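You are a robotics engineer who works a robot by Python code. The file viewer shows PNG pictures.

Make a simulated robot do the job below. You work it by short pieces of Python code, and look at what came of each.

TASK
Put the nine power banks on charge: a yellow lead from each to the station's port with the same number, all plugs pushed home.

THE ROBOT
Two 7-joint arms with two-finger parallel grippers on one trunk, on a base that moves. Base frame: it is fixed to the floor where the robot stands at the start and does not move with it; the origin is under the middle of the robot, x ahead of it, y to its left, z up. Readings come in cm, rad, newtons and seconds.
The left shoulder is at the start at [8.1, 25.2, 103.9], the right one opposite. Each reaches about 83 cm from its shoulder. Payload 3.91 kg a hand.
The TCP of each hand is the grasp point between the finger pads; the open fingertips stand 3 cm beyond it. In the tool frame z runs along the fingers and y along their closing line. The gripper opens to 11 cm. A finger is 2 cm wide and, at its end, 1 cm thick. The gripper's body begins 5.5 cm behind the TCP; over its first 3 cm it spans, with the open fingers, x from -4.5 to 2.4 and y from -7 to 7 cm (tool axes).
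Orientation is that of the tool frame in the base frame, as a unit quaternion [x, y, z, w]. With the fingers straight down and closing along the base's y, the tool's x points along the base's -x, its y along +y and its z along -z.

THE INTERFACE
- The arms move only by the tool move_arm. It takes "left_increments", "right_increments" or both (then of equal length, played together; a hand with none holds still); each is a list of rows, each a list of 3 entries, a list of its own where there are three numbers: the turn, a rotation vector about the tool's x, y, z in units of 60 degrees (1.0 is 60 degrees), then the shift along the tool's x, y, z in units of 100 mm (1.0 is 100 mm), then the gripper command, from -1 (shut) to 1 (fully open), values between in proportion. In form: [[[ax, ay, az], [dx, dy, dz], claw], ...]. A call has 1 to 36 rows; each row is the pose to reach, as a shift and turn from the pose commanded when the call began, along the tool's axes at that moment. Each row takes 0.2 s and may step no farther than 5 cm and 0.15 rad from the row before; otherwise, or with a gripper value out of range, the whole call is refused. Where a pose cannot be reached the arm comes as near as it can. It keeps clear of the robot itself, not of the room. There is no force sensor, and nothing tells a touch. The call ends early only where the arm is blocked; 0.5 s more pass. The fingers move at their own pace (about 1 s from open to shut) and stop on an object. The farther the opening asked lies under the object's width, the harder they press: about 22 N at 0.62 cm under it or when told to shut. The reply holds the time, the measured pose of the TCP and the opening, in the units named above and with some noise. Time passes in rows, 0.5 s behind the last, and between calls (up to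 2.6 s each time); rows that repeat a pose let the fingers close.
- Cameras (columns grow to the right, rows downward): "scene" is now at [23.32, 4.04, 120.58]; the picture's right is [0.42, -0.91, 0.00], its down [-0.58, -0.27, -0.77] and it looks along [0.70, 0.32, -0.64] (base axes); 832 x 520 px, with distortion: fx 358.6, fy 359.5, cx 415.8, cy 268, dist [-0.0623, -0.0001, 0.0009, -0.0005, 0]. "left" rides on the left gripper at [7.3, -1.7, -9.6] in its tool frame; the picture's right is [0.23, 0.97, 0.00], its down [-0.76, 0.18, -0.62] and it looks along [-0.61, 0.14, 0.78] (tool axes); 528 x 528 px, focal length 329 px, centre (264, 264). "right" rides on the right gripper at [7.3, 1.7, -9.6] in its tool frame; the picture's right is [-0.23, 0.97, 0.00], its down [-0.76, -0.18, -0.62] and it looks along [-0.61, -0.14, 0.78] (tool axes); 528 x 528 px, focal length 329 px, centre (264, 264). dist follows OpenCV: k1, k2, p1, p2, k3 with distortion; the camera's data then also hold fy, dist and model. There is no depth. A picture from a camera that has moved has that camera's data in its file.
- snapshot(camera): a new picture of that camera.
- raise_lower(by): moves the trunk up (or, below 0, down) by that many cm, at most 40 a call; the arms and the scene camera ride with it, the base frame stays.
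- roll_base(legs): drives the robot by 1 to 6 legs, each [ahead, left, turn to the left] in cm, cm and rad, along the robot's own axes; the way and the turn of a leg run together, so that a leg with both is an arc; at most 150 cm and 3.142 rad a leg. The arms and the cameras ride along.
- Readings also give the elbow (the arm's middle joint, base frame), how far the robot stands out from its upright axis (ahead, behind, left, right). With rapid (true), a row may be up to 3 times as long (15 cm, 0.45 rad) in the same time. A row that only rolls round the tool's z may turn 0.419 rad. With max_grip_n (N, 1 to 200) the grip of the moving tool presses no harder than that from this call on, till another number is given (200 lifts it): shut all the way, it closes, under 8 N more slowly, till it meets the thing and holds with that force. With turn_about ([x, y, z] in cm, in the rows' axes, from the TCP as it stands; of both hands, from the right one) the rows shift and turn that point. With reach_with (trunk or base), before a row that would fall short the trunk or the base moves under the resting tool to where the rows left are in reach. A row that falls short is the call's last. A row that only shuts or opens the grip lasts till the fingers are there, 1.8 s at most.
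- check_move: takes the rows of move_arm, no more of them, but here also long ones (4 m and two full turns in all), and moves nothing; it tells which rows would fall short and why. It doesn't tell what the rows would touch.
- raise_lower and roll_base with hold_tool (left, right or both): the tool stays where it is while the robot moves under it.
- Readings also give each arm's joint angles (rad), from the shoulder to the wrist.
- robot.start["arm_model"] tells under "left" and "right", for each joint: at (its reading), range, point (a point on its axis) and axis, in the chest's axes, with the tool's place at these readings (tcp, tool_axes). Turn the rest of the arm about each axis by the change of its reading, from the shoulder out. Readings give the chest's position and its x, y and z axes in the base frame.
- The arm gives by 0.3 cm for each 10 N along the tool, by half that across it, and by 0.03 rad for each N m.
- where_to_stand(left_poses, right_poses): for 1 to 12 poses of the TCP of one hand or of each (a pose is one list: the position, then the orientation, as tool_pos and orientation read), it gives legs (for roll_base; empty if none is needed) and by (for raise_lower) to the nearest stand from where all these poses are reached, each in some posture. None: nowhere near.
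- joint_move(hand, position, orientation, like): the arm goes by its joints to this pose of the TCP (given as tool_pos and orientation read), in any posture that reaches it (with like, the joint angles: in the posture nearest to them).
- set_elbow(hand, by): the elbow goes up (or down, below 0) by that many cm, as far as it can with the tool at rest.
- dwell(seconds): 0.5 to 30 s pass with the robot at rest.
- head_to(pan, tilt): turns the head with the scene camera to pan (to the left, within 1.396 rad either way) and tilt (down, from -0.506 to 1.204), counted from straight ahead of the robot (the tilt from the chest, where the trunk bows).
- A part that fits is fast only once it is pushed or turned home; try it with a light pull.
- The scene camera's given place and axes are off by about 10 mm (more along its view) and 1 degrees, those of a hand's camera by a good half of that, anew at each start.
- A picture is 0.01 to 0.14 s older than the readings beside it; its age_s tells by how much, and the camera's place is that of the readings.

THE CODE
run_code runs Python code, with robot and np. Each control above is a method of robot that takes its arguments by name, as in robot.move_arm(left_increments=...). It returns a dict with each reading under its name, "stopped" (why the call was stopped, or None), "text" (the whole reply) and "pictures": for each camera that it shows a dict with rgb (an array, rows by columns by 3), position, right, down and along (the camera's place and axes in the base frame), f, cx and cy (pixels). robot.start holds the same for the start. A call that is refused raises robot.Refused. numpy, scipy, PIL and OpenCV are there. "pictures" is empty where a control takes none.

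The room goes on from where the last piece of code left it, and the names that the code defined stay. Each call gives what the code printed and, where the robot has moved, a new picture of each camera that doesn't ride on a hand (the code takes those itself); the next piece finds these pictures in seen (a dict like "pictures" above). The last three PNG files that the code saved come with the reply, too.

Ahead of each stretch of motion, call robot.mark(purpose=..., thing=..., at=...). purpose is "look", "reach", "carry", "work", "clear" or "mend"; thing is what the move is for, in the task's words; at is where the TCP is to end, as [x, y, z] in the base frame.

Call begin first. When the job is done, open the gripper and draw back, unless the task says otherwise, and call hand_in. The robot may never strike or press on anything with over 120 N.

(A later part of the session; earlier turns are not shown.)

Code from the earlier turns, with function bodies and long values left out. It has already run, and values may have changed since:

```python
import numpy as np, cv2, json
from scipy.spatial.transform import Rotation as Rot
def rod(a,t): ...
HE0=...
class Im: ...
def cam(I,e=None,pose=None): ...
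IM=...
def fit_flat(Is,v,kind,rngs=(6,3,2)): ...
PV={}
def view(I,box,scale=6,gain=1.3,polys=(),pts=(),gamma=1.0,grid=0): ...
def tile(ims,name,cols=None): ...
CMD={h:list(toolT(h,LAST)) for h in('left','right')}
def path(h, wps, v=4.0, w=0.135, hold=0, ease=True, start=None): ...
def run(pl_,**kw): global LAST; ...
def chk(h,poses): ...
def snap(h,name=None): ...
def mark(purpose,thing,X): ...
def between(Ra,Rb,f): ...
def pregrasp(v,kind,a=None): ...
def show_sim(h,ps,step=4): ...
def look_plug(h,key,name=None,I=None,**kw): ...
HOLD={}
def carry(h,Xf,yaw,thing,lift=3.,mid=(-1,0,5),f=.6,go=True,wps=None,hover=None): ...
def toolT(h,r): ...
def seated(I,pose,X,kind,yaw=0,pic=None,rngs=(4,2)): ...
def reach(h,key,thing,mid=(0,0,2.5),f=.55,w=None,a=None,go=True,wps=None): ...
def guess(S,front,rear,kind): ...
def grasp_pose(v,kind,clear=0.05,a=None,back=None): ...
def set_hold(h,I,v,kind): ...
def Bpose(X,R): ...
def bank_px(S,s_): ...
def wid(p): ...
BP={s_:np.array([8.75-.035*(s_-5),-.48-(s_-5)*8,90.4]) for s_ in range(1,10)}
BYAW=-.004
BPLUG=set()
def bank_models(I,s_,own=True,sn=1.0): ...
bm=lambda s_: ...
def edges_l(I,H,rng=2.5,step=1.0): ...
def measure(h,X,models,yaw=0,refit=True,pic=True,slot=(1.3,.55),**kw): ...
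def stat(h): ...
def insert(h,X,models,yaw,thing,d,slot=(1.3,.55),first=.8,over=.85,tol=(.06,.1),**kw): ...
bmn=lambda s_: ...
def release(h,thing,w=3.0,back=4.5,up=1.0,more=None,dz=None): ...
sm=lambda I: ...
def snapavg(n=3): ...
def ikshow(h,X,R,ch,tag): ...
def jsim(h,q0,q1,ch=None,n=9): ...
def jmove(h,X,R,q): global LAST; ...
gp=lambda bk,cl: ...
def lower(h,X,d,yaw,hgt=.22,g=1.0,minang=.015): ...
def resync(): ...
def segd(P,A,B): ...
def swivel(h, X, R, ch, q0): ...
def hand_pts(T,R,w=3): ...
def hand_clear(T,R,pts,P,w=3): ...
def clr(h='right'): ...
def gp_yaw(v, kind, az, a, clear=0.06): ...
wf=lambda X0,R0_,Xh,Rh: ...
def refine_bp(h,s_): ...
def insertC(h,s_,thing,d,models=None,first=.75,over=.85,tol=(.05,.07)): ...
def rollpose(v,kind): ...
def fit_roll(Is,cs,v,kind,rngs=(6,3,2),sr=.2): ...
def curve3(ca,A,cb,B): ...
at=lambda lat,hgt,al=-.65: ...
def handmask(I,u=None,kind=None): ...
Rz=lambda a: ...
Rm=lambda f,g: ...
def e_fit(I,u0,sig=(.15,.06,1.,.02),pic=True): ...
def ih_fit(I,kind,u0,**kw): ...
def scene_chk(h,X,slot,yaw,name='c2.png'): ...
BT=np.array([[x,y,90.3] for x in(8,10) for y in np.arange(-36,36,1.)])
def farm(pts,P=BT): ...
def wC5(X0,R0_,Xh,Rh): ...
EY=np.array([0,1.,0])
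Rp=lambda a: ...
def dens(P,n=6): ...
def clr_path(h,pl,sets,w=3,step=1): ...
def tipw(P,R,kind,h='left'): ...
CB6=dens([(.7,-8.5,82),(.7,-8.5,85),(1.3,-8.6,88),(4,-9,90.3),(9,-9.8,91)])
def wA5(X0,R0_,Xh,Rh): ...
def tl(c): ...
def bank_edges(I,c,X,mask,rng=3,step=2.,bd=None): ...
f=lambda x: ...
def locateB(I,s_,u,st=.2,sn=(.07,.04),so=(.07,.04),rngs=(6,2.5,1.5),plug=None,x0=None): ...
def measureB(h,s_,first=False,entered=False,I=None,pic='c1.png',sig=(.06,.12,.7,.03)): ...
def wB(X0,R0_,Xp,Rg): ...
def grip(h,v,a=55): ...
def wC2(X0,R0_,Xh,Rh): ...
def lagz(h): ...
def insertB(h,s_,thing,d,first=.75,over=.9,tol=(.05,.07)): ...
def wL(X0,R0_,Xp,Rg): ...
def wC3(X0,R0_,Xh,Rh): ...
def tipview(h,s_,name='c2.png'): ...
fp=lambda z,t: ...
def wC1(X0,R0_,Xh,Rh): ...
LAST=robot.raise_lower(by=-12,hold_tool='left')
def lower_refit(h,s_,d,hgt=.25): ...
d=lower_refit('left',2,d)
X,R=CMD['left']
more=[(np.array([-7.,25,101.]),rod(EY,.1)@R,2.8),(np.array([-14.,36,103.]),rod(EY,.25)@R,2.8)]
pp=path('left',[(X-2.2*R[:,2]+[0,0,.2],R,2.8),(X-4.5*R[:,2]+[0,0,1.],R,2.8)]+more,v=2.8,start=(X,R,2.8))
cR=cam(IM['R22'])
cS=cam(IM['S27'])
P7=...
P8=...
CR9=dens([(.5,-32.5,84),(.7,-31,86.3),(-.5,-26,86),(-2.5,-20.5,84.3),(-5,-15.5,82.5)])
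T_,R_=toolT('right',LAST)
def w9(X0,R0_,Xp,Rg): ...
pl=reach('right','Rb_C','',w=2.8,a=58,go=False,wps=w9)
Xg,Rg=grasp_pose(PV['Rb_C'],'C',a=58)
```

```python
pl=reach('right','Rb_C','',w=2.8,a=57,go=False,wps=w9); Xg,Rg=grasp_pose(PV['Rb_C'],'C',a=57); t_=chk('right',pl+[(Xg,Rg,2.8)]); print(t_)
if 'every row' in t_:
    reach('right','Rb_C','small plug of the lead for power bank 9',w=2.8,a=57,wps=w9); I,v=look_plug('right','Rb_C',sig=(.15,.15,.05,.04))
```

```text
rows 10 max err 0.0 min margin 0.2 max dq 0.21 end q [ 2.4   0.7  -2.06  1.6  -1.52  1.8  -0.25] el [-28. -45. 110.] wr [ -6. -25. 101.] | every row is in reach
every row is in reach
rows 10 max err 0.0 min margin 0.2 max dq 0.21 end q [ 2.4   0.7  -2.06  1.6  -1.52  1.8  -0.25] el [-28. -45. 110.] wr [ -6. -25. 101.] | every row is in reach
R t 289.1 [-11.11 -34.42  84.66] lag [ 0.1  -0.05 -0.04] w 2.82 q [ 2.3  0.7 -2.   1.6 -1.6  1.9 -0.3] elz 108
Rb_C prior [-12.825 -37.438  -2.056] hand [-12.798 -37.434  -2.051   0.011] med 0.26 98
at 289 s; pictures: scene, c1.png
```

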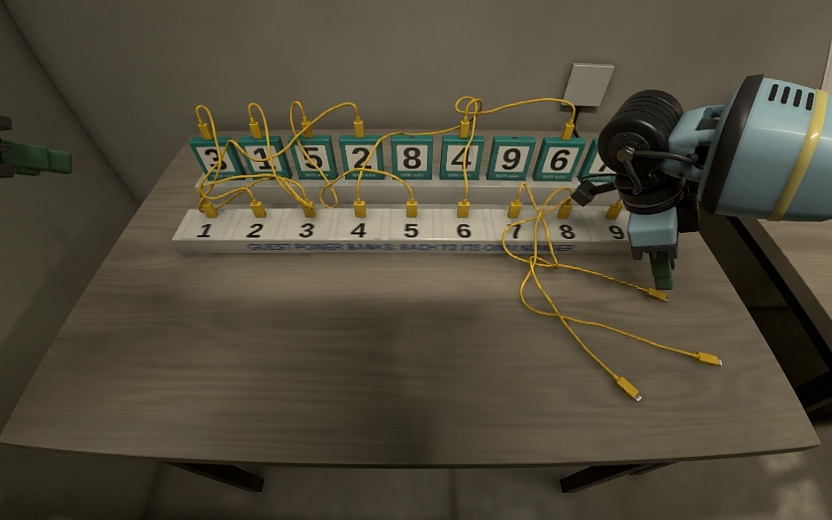

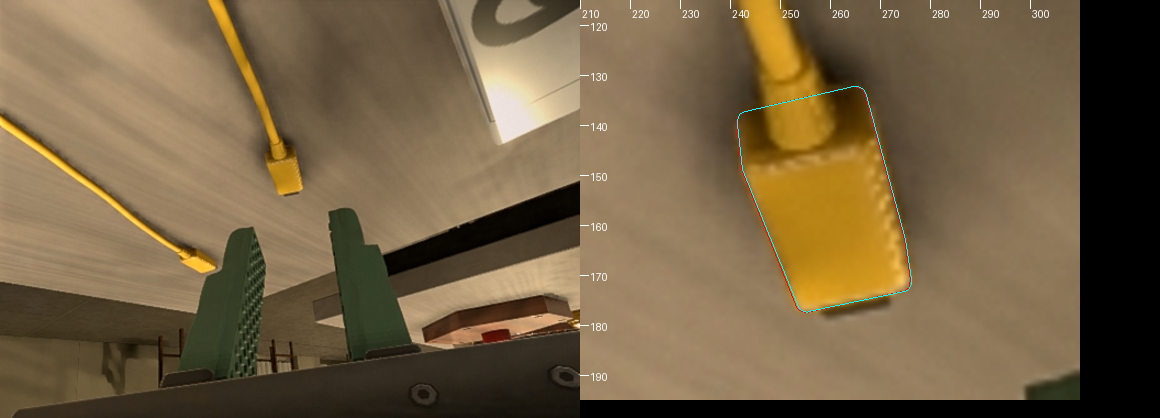

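```python
grip('right',v,a=57)
def wC9(X0,R0_,Xh,Rh):
    b=lambda f:between(R0_,Rh,f)
    return [(X0+[-.3,0,4],R0_,None),(tipw((-11,-32,87),b(.25),'C','right'),b(.25),None),(tipw((-4,-24.5,92.5),b(.65),'C','right'),b(.65),None),(tipw((5,-18,94),b(.94),'C','right'),b(.94),None)]
ps=carry('right',BP[7],BYAW,'',wps=wC9,go=False); CB6b=dens([(8.9,-24.5,91),(8.9,-24.5,94.5),(10.5,-23.5,96),(12.5,-18,94.5),(12.5,-13,93.3)]); clr_path('right',ps,[BT,dens(P7),CR9,CB6,CB6b],w=1.2,step=2)
Xh,Rh=ps[-1][:2]; print(chk('right',ps+[(Xh-[0,0,3.2],rod(EY,-.06)@Rh,0)]))
```

```text
R t 290.7 [-11.52 -34.92  81.16] lag [ 0.03 -0.01 -0.07] w 1.19 q [ 2.3  0.7 -2.   1.6 -1.6  1.8 -0.2] elz 107
in hand [ 3.121 -2.364 56.778  0.   ] lateral 0.04
rows 18 max err 0.0 min margin 0.21 max dq 0.14 end q [ 2.25  0.62 -1.69  1.72 -2.46  1.13  1.36] el [-26. -42. 108.] wr [-10. -16. 106.] | every row is in reach
[-11.8 -34.9  85.7] [ 2.4  0.7 -2.   1.7 -1.5  1.8 -0.2] elz 111 [np.float64(9.7), np.float64(4.9), np.float64(2.8), np.float64(14.5), np.float64(10.6)] maxx -1.4 minz 82.6
[-10.9 -32.1  89.1] [ 2.4  0.8 -1.9  1.7 -1.5  1.7 -0. ] elz 111 [np.float64(10.0), np.float64(9.6), np.float64(8.5), np.float64(14.7), np.float64(10.1)] maxx -0.6 minz 85.7
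[ -9.6 -29.2  91.5] [ 2.4  0.8 -1.8  1.8 -1.6  1.7  0.1] elz 111 [np.float64(12.1), np.float64(9.4), np.float64(8.2), np.float64(14.7), np.float64(10.5)] maxx -0.1 minz 88.0
[ -8.1 -27.2  94. ] [ 2.4  0.9 -1.7  1.8 -1.6  1.6  0.3] elz 111 [np.float64(13.6), np.float64(9.0), np.float64(7.8), np.float64(16.6), np.float64(12.9)] maxx 0.3 minz 90.4
[ -6.3 -25.3  96. ] [ 2.4  0.9 -1.6  1.9 -1.7  1.5  0.5] elz 110 [np.float64(12.0), np.float64(9.6), np.float64(8.5), np.float64(16.8), np.float64(12.6)] maxx 0.4 minz 92.3
[ -4. -23.  97.] [ 2.3  0.8 -1.5  1.9 -1.9  1.4  0.7] elz 109 [np.float64(10.3), np.float64(9.6), np.float64(8.7), np.float64(13.9), np.float64(10.0)] maxx 0.5 minz 93.5
[ -0.8 -20.2  97.5] [ 2.3  0.8 -1.5  1.9 -2.1  1.3  1. ] elz 108 [np.float64(8.3), np.float64(9.4), np.float64(9.7), np.float64(10.7), np.float64(7.3)] maxx 2.4 minz 94.3
[  3.7 -17.4  97.3] [ 2.2  0.7 -1.6  1.8 -2.4  1.2  1.2] elz 108 [np.float64(5.0), np.float64(11.2), np.float64(12.4), np.float64(7.2), np.float64(5.0)] maxx 6.8 minz 94.6
[  6.3 -16.5  95.2] [ 2.3  0.6 -1.7  1.7 -2.5  1.1  1.4] elz 108 [np.float64(2.5), np.float64(9.5), np.float64(10.3), np.float64(4.9), np.float64(2.8)] maxx 9.4 minz 92.7
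every row is in reach
at 291 s; pictures: scene, c1.png
```

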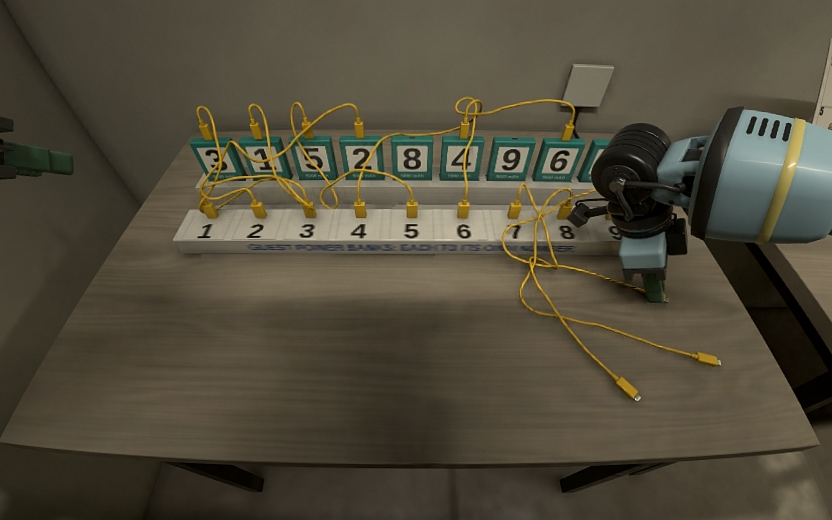

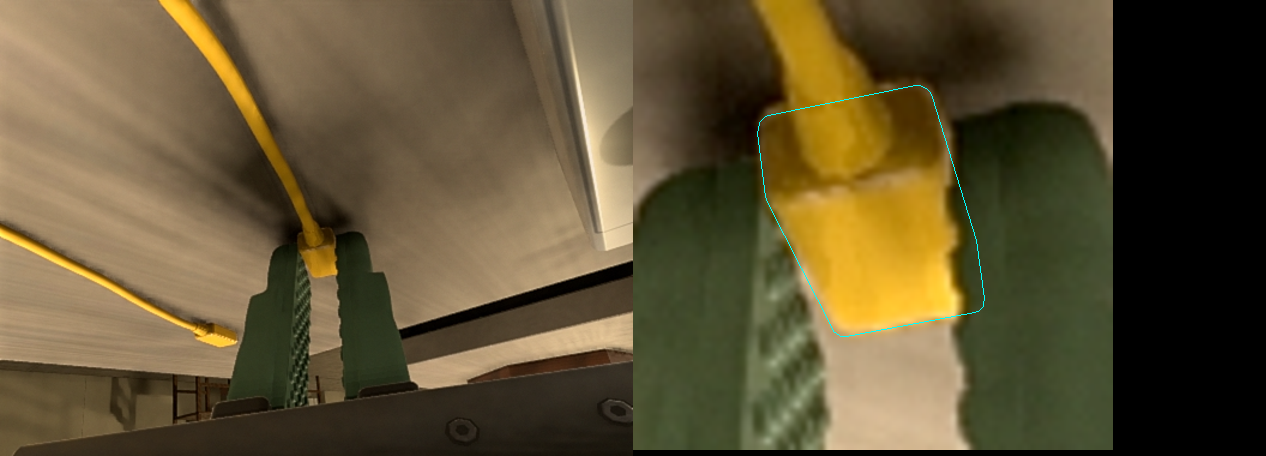

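```python
carry('right',BP[7],BYAW,'small plug of the lead for power bank 9',wps=wC9)
d=measureB('right',7,True,sig=(.06,.09,.9,.03)); H=HOLD['right']; ims=[]
for s_ in(6,8):
    x,im=seated(H['Il'],H['pose'],BP[s_],'C',BYAW); print(s_,x); ims.append(im)
tile(ims,'c2.png')
```

```text
rows 18 max err 0.0 min margin 0.21 max dq 0.14 end q [ 2.25  0.62 -1.69  1.72 -2.46  1.13  1.36] el [-26. -42. 108.] wr [-10. -16. 106.] | every row is in reach
R t 294.8 [  6.34 -16.49  95.26] lag [-0.   -0.02  0.04] w 1.19 q [ 2.3  0.6 -1.7  1.7 -2.4  1.1  1.4] elz 108
  TIP-SOCKET [-0.097  0.012  1.669]  axis [-0.018 -0.   ] yaw 0.001 | du [ 0.02  0.01  1.05 -0.  ] e0.25 n77 | corr [-0.16 -0.    0.15] 0.09 {5: (39, 48), 6: (31, 0), 7: (18, 22), 8: (55, 0), 9: (8, 0)} offs {5: [0.01, -0.0], 6: [0.01, 0.01], 7: [0.02, -0.03], 8: [-0.02, 0.02], 9: [0.0, 0.0]}
6 [ 0.035 -0.     0.043]
8 [ 0.048 -0.002 -0.044]
at 295 s; pictures: scene, c1.png, c2.png
```

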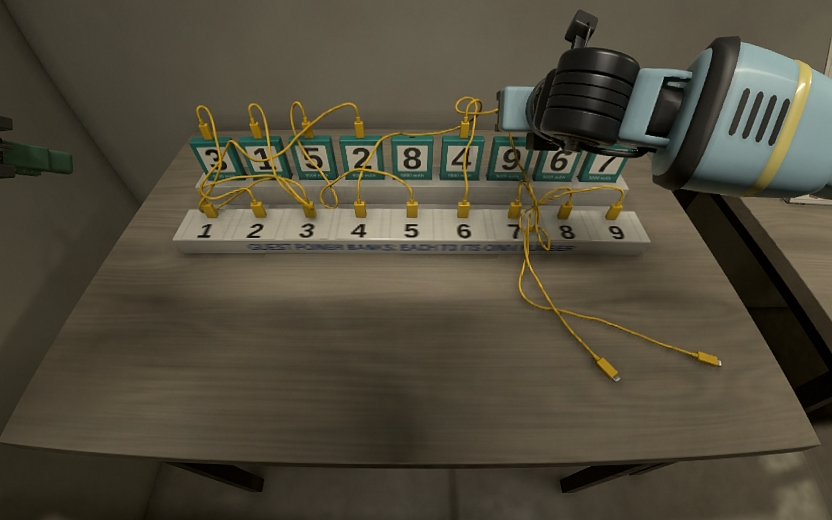

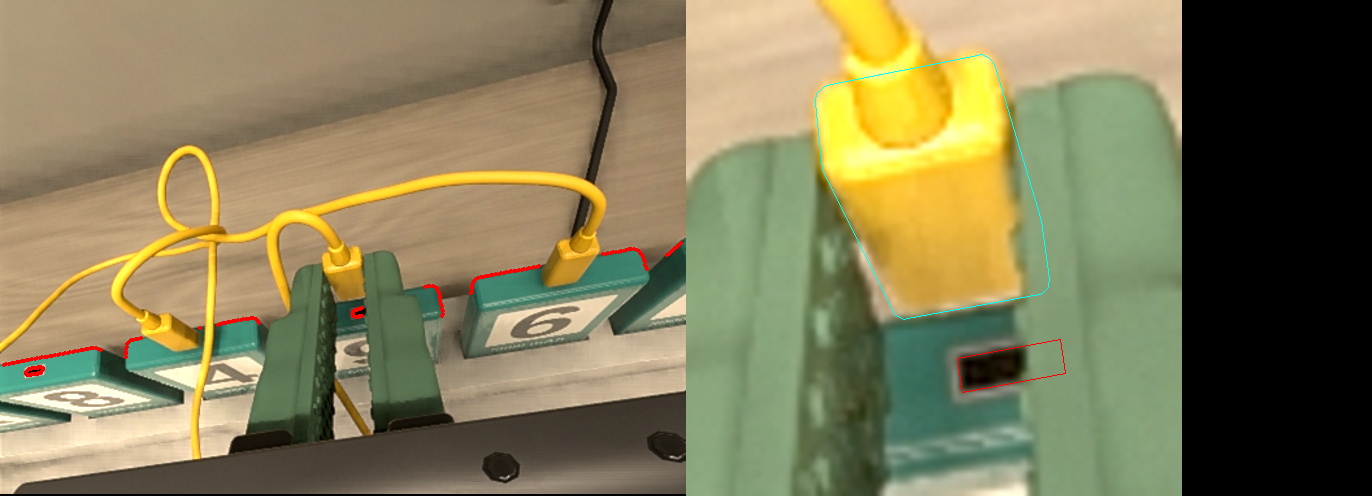

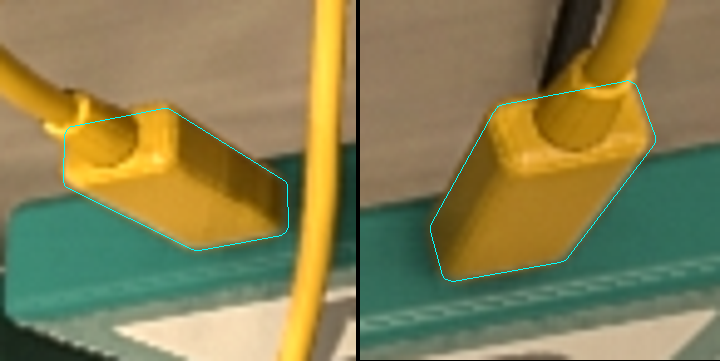

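```python
ok=insertB('right',7,'small plug of the lead for power bank 9, into power bank 9',d)
S=snapavg(); IM['S35']=S; tile([view(S,(480,150,740,400),4,1.4,grid=20)],'c3.png')
```

```text
R t 295.8 [  6.56 -16.47  93.84] lag [ 0.14 -0.01  0.07] w 1.19 q [ 2.2  0.6 -1.7  1.7 -2.5  1.1  1.4] elz 107
  TIP-SOCKET [0.101 0.03  0.226]  axis [-0.018 -0.001] yaw 0.0 | du [0.02 0.01 1.14 0.  ] e0.20 n77 | corr [-0.18  0.    0.12] 0.11 {5: (29, 32), 6: (34, 0), 7: (21, 17), 8: (60, 0)} offs {5: [0.0, -0.0], 6: [-0.0, 0.0], 7: [-0.0, -0.0], 8: [0.0, 0.0]}
R t 296.2 [  6.35 -16.42  93.9 ] lag [0.02 0.04 0.13] w 1.19 q [ 2.2  0.6 -1.7  1.7 -2.5  1.1  1.4] elz 107
  TIP-SOCKET [-0.04   0.043  0.226]  axis [-0.017 -0.001] yaw 0.001 | du [0.02 0.01 1.12 0.  ] e0.19 n77 | corr [-0.11 -0.04  0.06] 0.1 {5: (30, 34), 6: (35, 0), 7: (21, 13), 8: (60, 0)} offs {5: [-0.0, 0.0], 6: [-0.0, 0.0], 7: [0.0, -0.0], 8: [0.0, 0.0]}
R t 297.3 [  6.3  -16.46  93.33] lag [-0.04  0.01  0.54] w 1.19 q [ 2.2  0.6 -1.7  1.7 -2.5  1.1  1.4] elz 107
  TIP-SOCKET [-0.071  0.054 -0.243] rel depth -0.35 axis [-0.003 -0.001] yaw 0.0 | du [0.02 0.02 1.44 0.  ] e0.14 n78 | corr [-0.16  0.02  0.12] 0.09 {5: (27, 9), 6: (37, 0), 7: (22, 0), 8: (64, 0)} offs {5: [0.0, 0.0], 6: [-0.0, -0.0], 7: [-0.01, -0.0], 8: [-0.0, 0.0]}
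R t 298.2 [  6.22 -16.36  92.93] lag [-0.13  0.11  0.91] w 1.19 q [ 2.2  0.6 -1.7  1.7 -2.5  1.1  1.4] elz 107
  TIP-SOCKET [-0.072  0.047 -0.596] rel depth -0.70 axis [0.003 0.002] yaw -0.001 | du [ 0.02 -0.01  0.72  0.  ] e0.13 n77 | corr [-0.09 -0.1   0.16] 0.08 {5: (25, 0), 6: (38, 0), 7: (23, 0), 8: (65, 0)} offs {5: [-0.0, 0.0], 6: [0.0, 0.0], 7: [-0.01, -0.0], 8: [-0.0, 0.0]}
lag 0.91
R t 299.1 [  6.26 -16.37  92.99] lag [-0.09  0.1   0.05] w 1.19 q [ 2.2  0.6 -1.7  1.7 -2.5  1.1  1.4] elz 107
  TIP-SOCKET [-0.083  0.051 -0.587] rel depth -0.72 axis [-0.015 -0.001] yaw -0.001 | du [ 0.02 -0.01  0.45  0.  ] e0.12 n76 | corr [-0.11 -0.05  0.16] 0.08 {5: (25, 0), 6: (35, 0), 7: (25, 0), 8: (65, 0)} offs {5: [0.0, -0.0], 6: [-0.0, 0.0], 7: [-0.05, 0.02], 8: [0.0, -0.0]}
HOME -0.596 -0.587 -0.72
at 299 s; pictures: scene, c2.png, c1.png, c3.png
```

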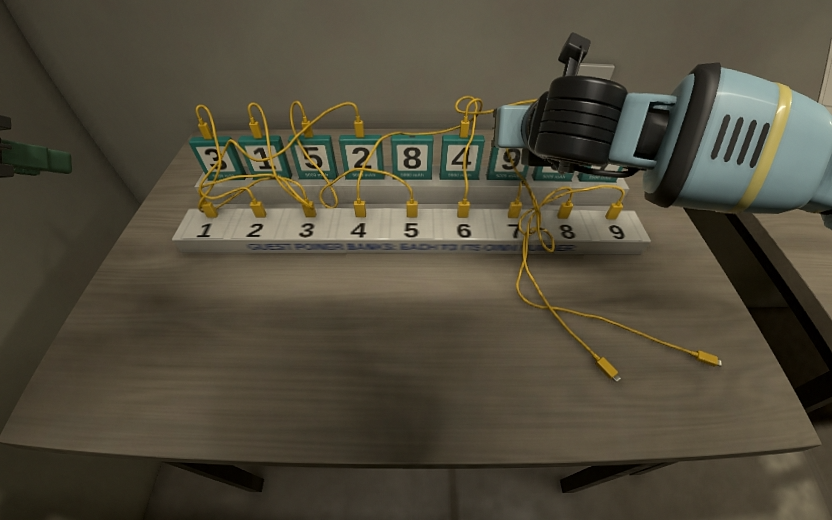

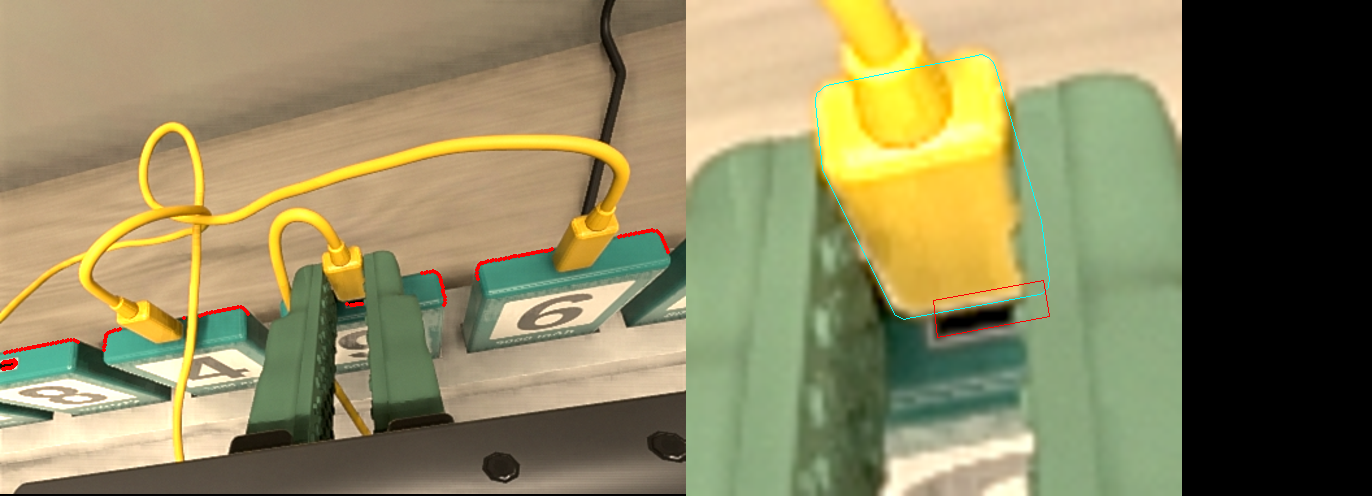

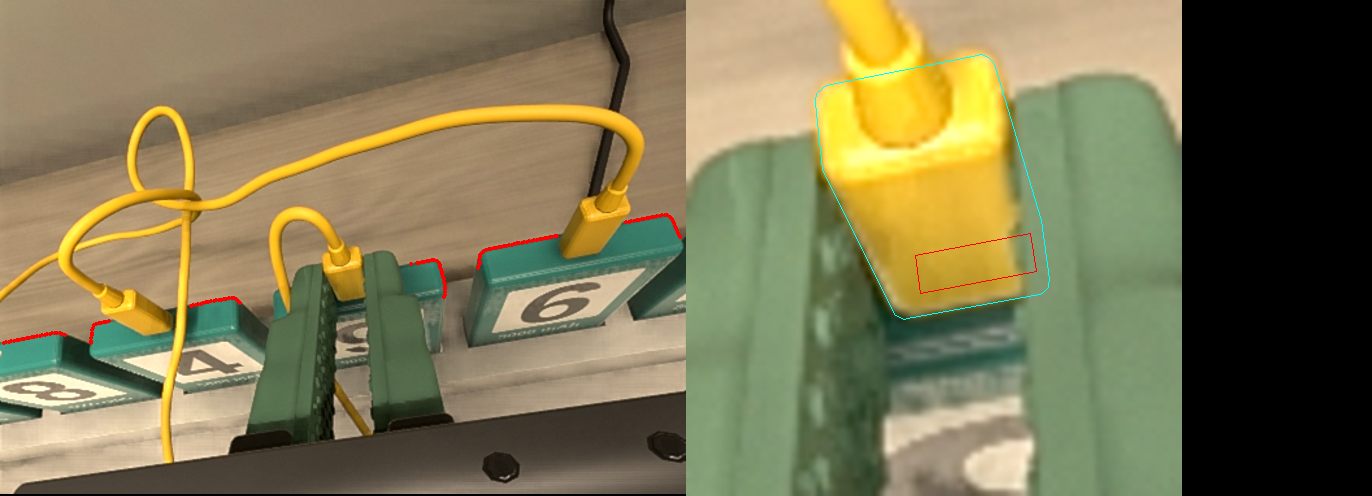

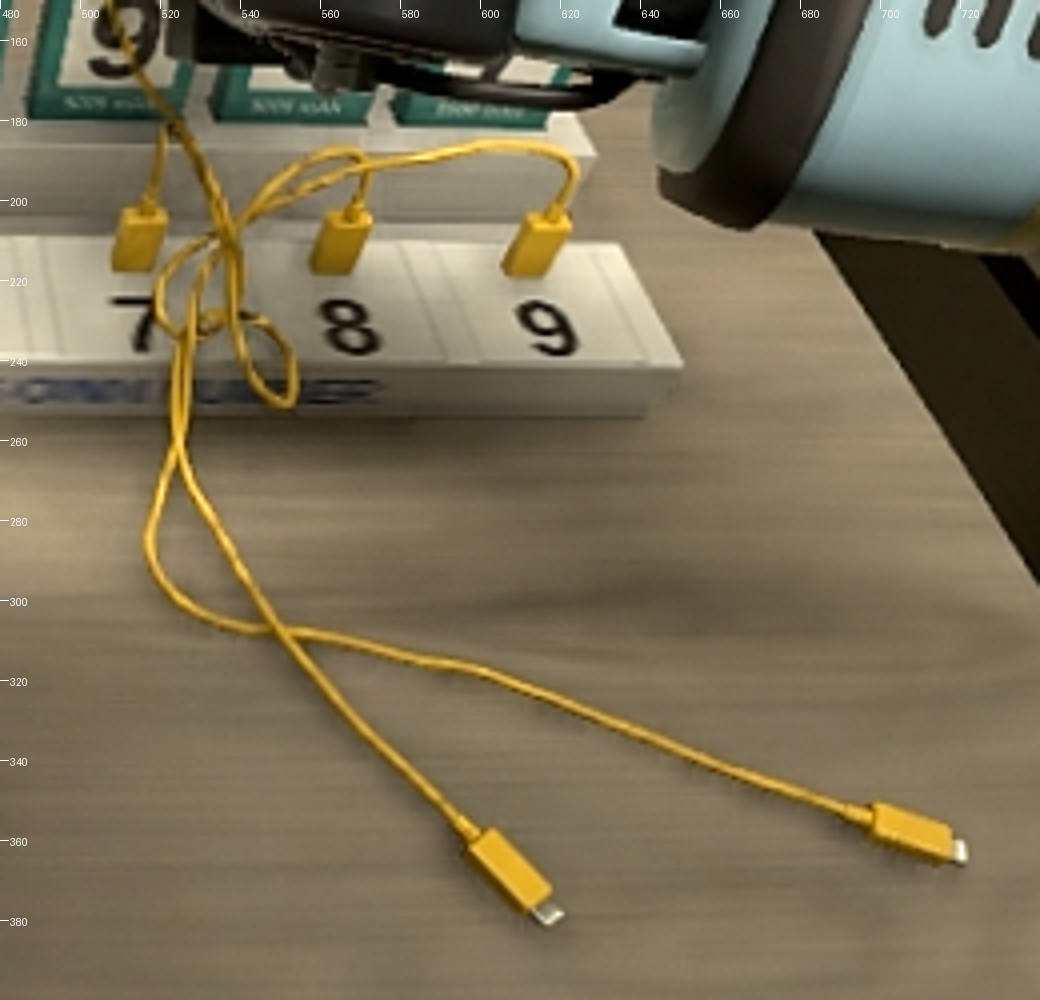

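```python
BPLUG.add(7); S=IM['S35']
for k,fr,re in(('Ra_C',(615,375),(601,359)),('Rc_C',(717,361),(699,354))):
    v=guess(S,fr,re,'C'); v2,Es,e=fit_flat([S],v,'C',(4,2,2)); print(k,PV[k],'->',v2,round(e,2)); PV[k]=v2
X,R=CMD['right']; Xp,Rg=pregrasp(PV['Ra_C'],'C',55); X2=X-4.5*R[:,2]+[0,0,1.]
pl=path('right',[(np.array([-6.,-18,99.]),between(R,Rg,.2),2.8),(np.array([-16.,-22,95.]),between(R,Rg,.62),2.8),(Xp+[.5,0,3],between(R,Rg,.96),2.8),(Xp,Rg,2.8)],start=(X2,R,2.8))
pa=[(X,R,2.8)]+path('right',[(X-2.2*R[:,2]+[0,0,.2],R,2.8),(X2,R,2.8)],v=2.8,start=(X,R,2.8)); show_sim('right',pa+pl)
CR=dens([(9,-16.5,91),(9,-16.5,95),(9,-14.5,95),(6,-15,91),(0,-18,87.5),(-4,-19,86),(-7,-21,84),(-5,-18,85),(-9,-17,81)]); Xg,_=grasp_pose(PV['Ra_C'],'C',a=55); clr_path('right',pl+[(Xg,Rg,2.8)],[CR,CR9],step=2); print((Xg+Rg@HE0['right'][0]).round(1))
```

```text
Ra_C [-26.904 -27.564  -2.534] -> [-24.383 -25.746  -2.572] 0.27
Rc_C [-22.826 -40.518  -1.893] -> [-22.877 -40.38   -1.987] 0.37
rows 20 max err 0.0 min margin 0.24 max dq 0.16 end q [ 2.38  0.64 -2.01  1.83 -1.14  1.76  0.54] el [-27. -43. 110.] wr [-12. -18. 100.] | every row is in reach
[ -1.9 -17.1  98.2] [ 2.3  0.7 -1.6  2.  -2.2  1.4  1.3] elz 109 [np.float64(7.0), np.float64(10.9)] maxx 1.1 minz 95.3
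[ -7.4 -18.4  98.9] [ 2.4  0.8 -1.5  2.  -1.9  1.5  1.1] elz 110 [np.float64(10.1), np.float64(12.1)] maxx -3.6 minz 95.7
[-11.4 -20.   97.8] [ 2.4  0.8 -1.5  2.  -1.7  1.6  1. ] elz 111 [np.float64(10.8), np.float64(12.8)] maxx -4.6 minz 94.3
[-14.8 -21.5  95.9] [ 2.5  0.8 -1.6  2.  -1.5  1.7  0.9] elz 112 [np.float64(11.1), np.float64(13.8)] maxx -5.3 minz 92.5
[-17.5 -22.6  93.7] [ 2.5  0.8 -1.7  2.  -1.3  1.7  0.8] elz 113 [np.float64(11.9), np.float64(15.4)] maxx -5.7 minz 90.3
[-19.8 -23.6  90.5] [ 2.5  0.7 -1.9  1.9 -1.2  1.8  0.6] elz 112 [np.float64(9.3), np.float64(11.3)] maxx -5.9 minz 87.2
[-21.2 -23.8  85.7] [ 2.4  0.6 -2.   1.8 -1.1  1.8  0.6] elz 111 [np.float64(3.4), np.float64(6.0)] maxx -6.3 minz 82.6
[-22.  -24.2  81.2] [ 2.3  0.6 -2.   1.8 -1.2  1.7  0.6] elz 108 [np.float64(1.6), np.float64(4.0)] maxx -7.0 minz 78.1
[-11.3 -19.5  84.8]
at 299 s; pictures: scene
```

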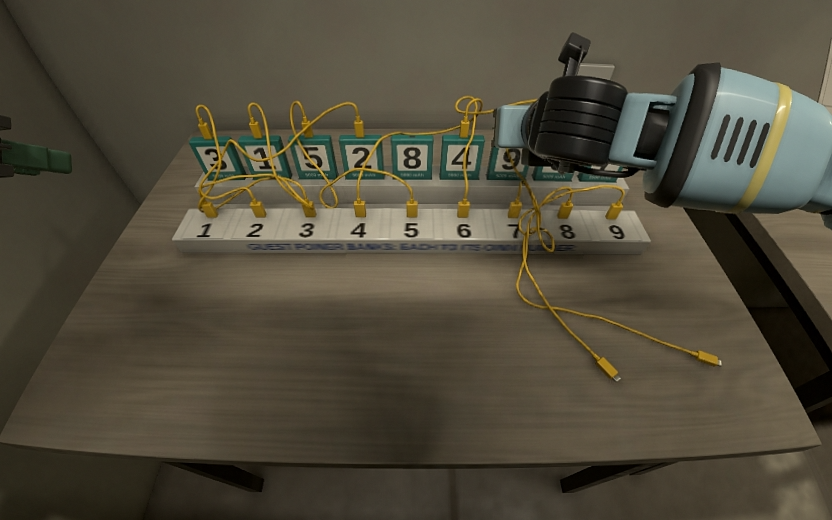

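```python
release('right','small plug of the lead for power bank 9',w=2.8,dz=0)
mark('reach','small plug of the lead for power bank 7',Xg); run({'right':pl}); I,v=look_plug('right','Ra_C',sig=(.15,.15,.05,.04))
```

```text
R t 300.8 [  2.53 -16.34  96.46] lag [-0.05  0.11  0.07] w 2.81 q [ 2.3  0.7 -1.7  1.9 -2.5  1.2  1.4] elz 109
R t 304.3 [-21.36 -23.79  84.64] lag [ 0.01  0.03 -0.  ] w 2.81 q [ 2.3  0.7 -2.   1.8 -1.2  1.8  0.6] elz 109
Ra_C prior [-24.383 -25.746  -2.572] hand [-24.247 -25.719  -2.555   0.014] med 0.33 107
at 304 s; pictures: scene, c1.png
```

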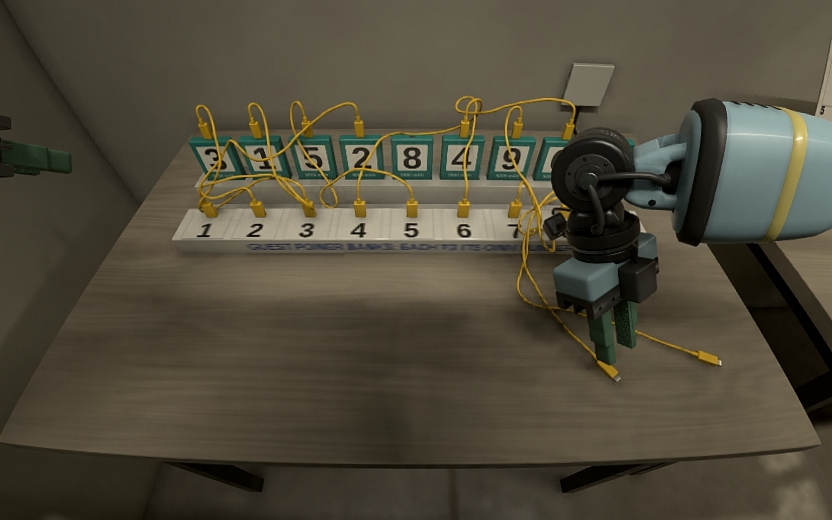

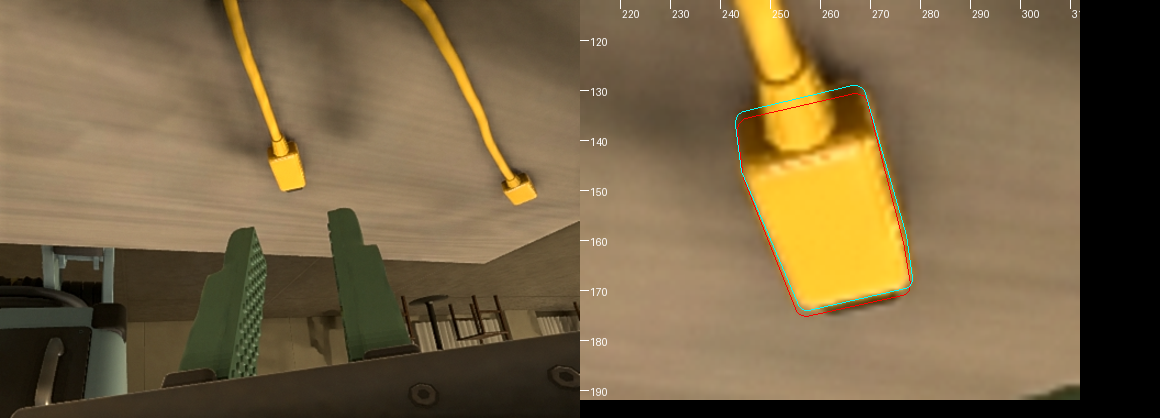

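```python
grip('right',v,a=55)
def wC7(X0,R0_,Xh,Rh):
    b=lambda f:between(R0_,Rh,f)
    return [(X0+[.3,0,3.5],R0_,None),(tipw((-19,-28,86),b(.25),'C','right'),b(.25),None),(tipw((-8,-31.5,91.5),b(.65),'C','right'),b(.65),None),(tipw((4.5,-32.4,93.6),b(.95),'C','right'),b(.95),None)]
ps=carry('right',BP[9],BYAW,'',wps=wC7,go=False); clr_path('right',ps,[BT,CR,CR9,CB6b],w=1.2,step=2)
Xh,Rh=ps[-1][:2]; print(chk('right',ps+[(Xh-[0,0,3.2],rod(EY,-.08)@Rh,0)]))
```

```text
R t 305.8 [-21.8  -24.07  81.23] lag [0.06 0.06 0.05] w 1.21 q [ 2.3  0.7 -2.   1.8 -1.2  1.7  0.6] elz 107
in hand [ 3.189 -2.514 55.094  0.   ] lateral 0.02
rows 17 max err 0.0 min margin 0.25 max dq 0.11 end q [ 2.09  0.97 -1.44  1.73 -2.33  0.99  0.96] el [-34. -51. 104.] wr [ -9. -32. 106.] | every row is in reach
[-21.8 -24.1  82.5] [ 2.3  0.7 -2.   1.9 -1.2  1.7  0.5] elz 109 [np.float64(15.3), np.float64(2.1), np.float64(4.7), np.float64(16.9)] maxx -6.9 minz 79.5
[-20.1 -24.8  87.4] [ 2.4  0.7 -1.9  1.9 -1.2  1.7  0.6] elz 111 [np.float64(14.5), np.float64(6.2), np.float64(8.2), np.float64(15.5)] maxx -5.9 minz 84.2
[-17.1 -26.7  89.9] [ 2.4  0.9 -1.8  1.9 -1.4  1.7  0.6] elz 111 [np.float64(14.5), np.float64(10.5), np.float64(11.5), np.float64(14.2)] maxx -4.6 minz 86.6
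[-14.3 -28.4  92.6] [ 2.4  1.  -1.7  2.  -1.5  1.7  0.6] elz 110 [np.float64(16.5), np.float64(10.4), np.float64(13.2), np.float64(15.0)] maxx -4.0 minz 89.3
[-11.3 -30.2  94.9] [ 2.4  1.  -1.6  2.  -1.6  1.6  0.7] elz 109 [np.float64(17.1), np.float64(11.1), np.float64(11.5), np.float64(17.2)] maxx -3.2 minz 91.4
[ -7.6 -31.3  96.2] [ 2.3  1.1 -1.5  2.  -1.8  1.5  0.7] elz 107 [np.float64(13.6), np.float64(12.3), np.float64(9.6), np.float64(15.3)] maxx -2.2 minz 92.9
[ -2.8 -32.   97.1] [ 2.2  1.1 -1.4  1.9 -2.   1.3  0.8] elz 106 [np.float64(9.5), np.float64(13.6), np.float64(8.1), np.float64(10.6)] maxx 0.2 minz 94.0
[  3.3 -32.4  97.1] [ 2.1  1.  -1.4  1.8 -2.2  1.1  0.9] elz 104 [np.float64(5.1), np.float64(14.1), np.float64(9.3), np.float64(6.6)] maxx 6.3 minz 94.4
[  6.2 -32.5  95.4] [ 2.1  1.  -1.4  1.7 -2.3  1.   1. ] elz 104 [np.float64(2.5), np.float64(12.6), np.float64(8.6), np.float64(5.9)] maxx 9.2 minz 92.8
every row is in reach
at 306 s; pictures: scene, c1.png
```

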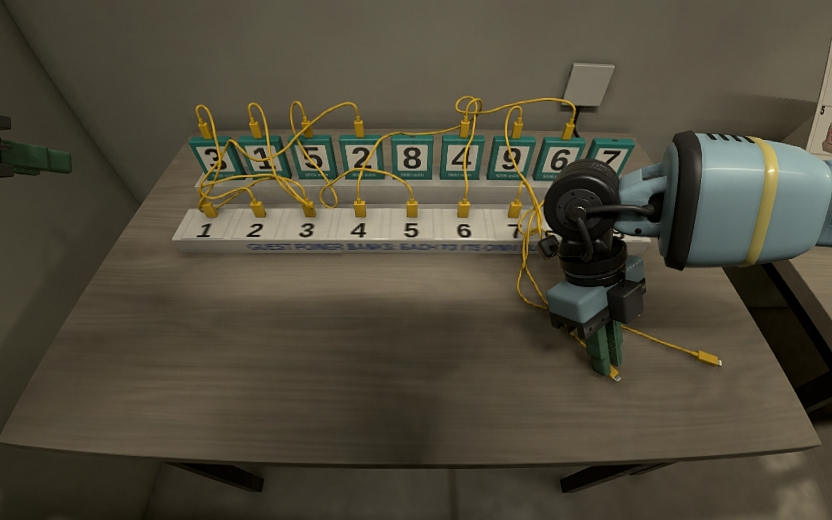

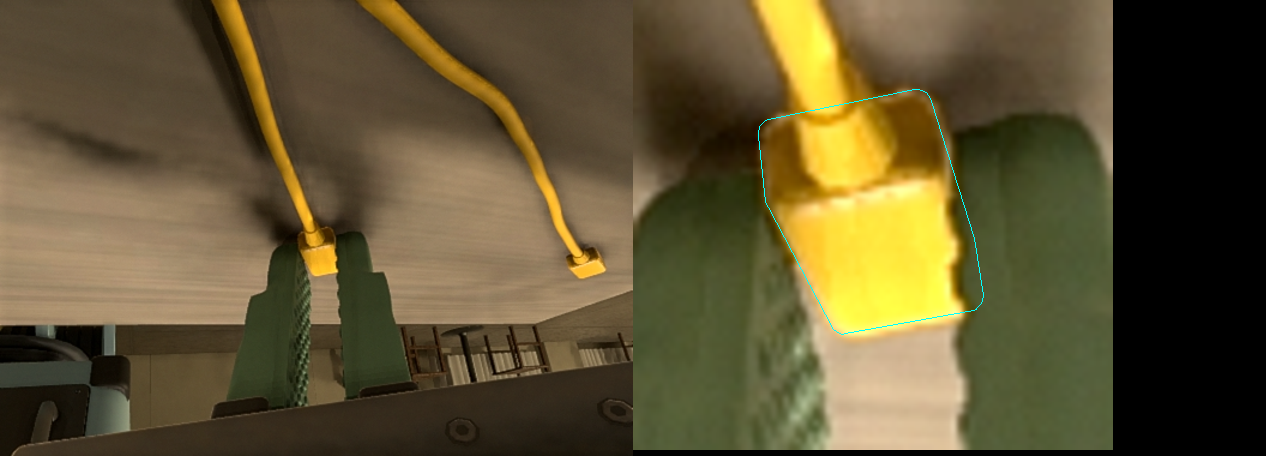

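```python
carry('right',BP[9],BYAW,'small plug of the lead for power bank 7',wps=wC7)
d=measureB('right',9,True,sig=(.06,.09,.9,.03))
```

```text
rows 17 max err 0.0 min margin 0.25 max dq 0.11 end q [ 2.09  0.97 -1.44  1.73 -2.33  0.99  0.96] el [-34. -51. 104.] wr [ -9. -32. 106.] | every row is in reach
R t 309.7 [  6.16 -32.31  95.28] lag [-0.05  0.15 -0.07] w 1.21 q [ 2.4  1.  -1.8  1.7 -2.3  0.9  1.1] elz 109
  TIP-SOCKET [-0.108  0.08   1.624]  axis [-0.006 -0.002] yaw 0.002 | du [0.01 0.04 0.58 0.02] e0.28 n73 | corr [-0.11 -0.06  0.2 ] 0.1 {7: (23, 0), 8: (29, 0), 9: (19, 20)} offs {7: [-0.01, 0.0], 8: [-0.0, -0.0], 9: [0.02, 0.0]}
at 310 s; pictures: scene, c1.png
```

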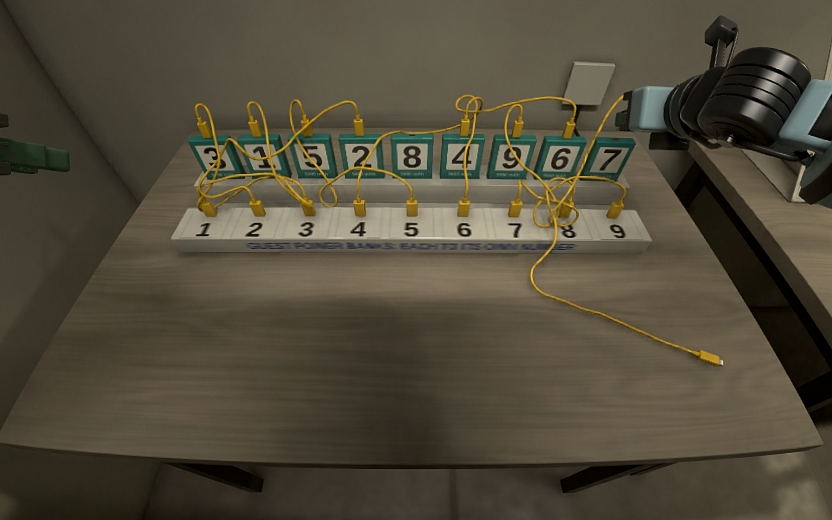

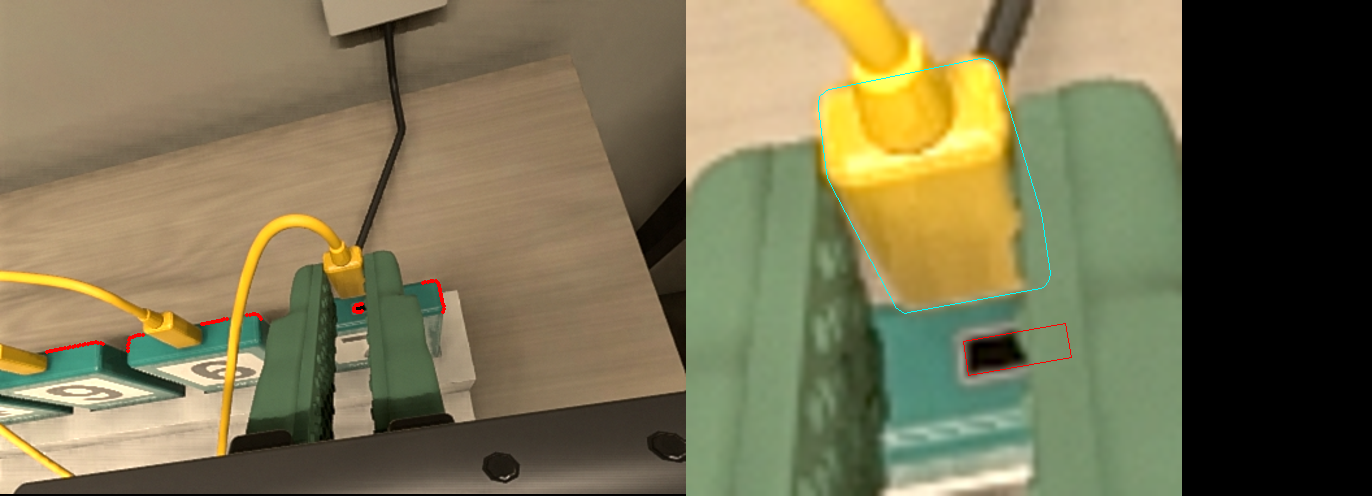

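```python
d2=d.copy(); d2[0]=-.02+.5*(d[0]+.02)
ok=insertB('right',9,'small plug of the lead for power bank 7, into power bank 7',d2)
S=snapavg(); IM['S36']=S; tile([view(S,(480,90,740,390),4,1.4,grid=20)],'c3.png')
```

```text
R t 310.7 [  6.14 -32.38  94.03] lag [-0.11  0.13  0.08] w 1.21 q [ 2.3  1.  -1.8  1.7 -2.3  0.9  1.1] elz 108
  TIP-SOCKET [-0.074  0.053  0.247]  axis [-0.006 -0.004] yaw 0.003 | du [0.03 0.05 1.1  0.01] e0.26 n75 | corr [-0.07 -0.01  0.08] 0.09 {7: (25, 0), 8: (31, 0), 9: (21, 6)} offs {7: [-0.0, 0.0], 8: [0.01, 0.0], 9: [-0.01, -0.01]}
R t 311.2 [  6.25 -32.52  94.02] lag [-0.04  0.01  0.07] w 1.21 q [ 2.3  1.  -1.8  1.7 -2.3  0.9  1.1] elz 108
  TIP-SOCKET [ 0.066 -0.039  0.235]  axis [-0.006 -0.002] yaw 0.005 | du [0.04 0.05 1.24 0.01] e0.25 n76 | corr [-0.06  0.02  0.08] 0.09 {7: (24, 0), 8: (30, 0), 9: (20, 18)} offs {7: [-0.0, -0.0], 8: [0.02, 0.0], 9: [-0.03, -0.0]}
R t 311.7 [  6.2  -32.55  93.92] lag [-0.03 -0.06 -0.03] w 1.21 q [ 2.3  1.  -1.8  1.7 -2.3  0.9  1.1] elz 108
  TIP-SOCKET [-0.062 -0.039  0.231]  axis [-0.008 -0.003] yaw 0.003 | du [0.04 0.06 1.66 0.01] e0.25 n76 | corr [-0.12  0.06  0.17] 0.08 {7: (24, 0), 8: (31, 0), 9: (20, 7)} offs {7: [0.0, -0.0], 8: [0.01, 0.0], 9: [-0.02, 0.0]}
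R t 313.1 [  6.2  -32.39  93.54] lag [-0.05  0.07  0.57] w 1.21 q [ 2.3  1.  -1.8  1.7 -2.4  0.8  1.2] elz 108
  TIP-SOCKET [-0.032  0.054 -0.148] rel depth -0.18 axis [ 0.005 -0.002] yaw 0.002 | du [0.04 0.05 1.3  0.01] e0.28 n76 | corr [-0.15 -0.02  0.14] 0.09 {7: (25, 0), 8: (33, 0), 9: (23, 0)} offs {7: [0.0, -0.0], 8: [-0.0, 0.0], 9: [-0.04, -0.01]}
R t 314.2 [  6.23 -32.37  93.06] lag [-0.02  0.09  0.86] w 1.21 q [ 2.3  1.  -1.8  1.7 -2.4  0.8  1.2] elz 107
  TIP-SOCKET [-0.01   0.01  -0.587] rel depth -0.57 axis [ 0.014 -0.   ] yaw -0.0 | du [0.04 0.05 1.39 0.  ] e0.27 n76 | corr [-0.16 -0.05  0.15] 0.09 {7: (25, 0), 8: (33, 0), 9: (31, 0)} offs {7: [0.0, -0.0], 8: [-0.0, 0.0], 9: [-0.0, 0.02]}
lag 0.86
R t 315.0 [  6.14 -32.34  93.05] lag [-0.11  0.12 -0.01] w 1.21 q [ 2.3  1.  -1.8  1.7 -2.4  0.8  1.1] elz 108
  TIP-SOCKET [-0.037  0.014 -0.56 ] rel depth -0.60 axis [-0.003 -0.002] yaw -0.0 | du [0.05 0.05 1.06 0.01] e0.24 n73 | corr [-0.11 -0.06  0.24] 0.09 {7: (27, 0), 8: (32, 0), 9: (33, 0)} offs {7: [0.0, 0.0], 8: [-0.0, -0.0], 9: [-0.07, 0.04]}
HOME -0.587 -0.56 -0.6
at 315 s; pictures: scene, c2.png, c1.png, c3.png
```

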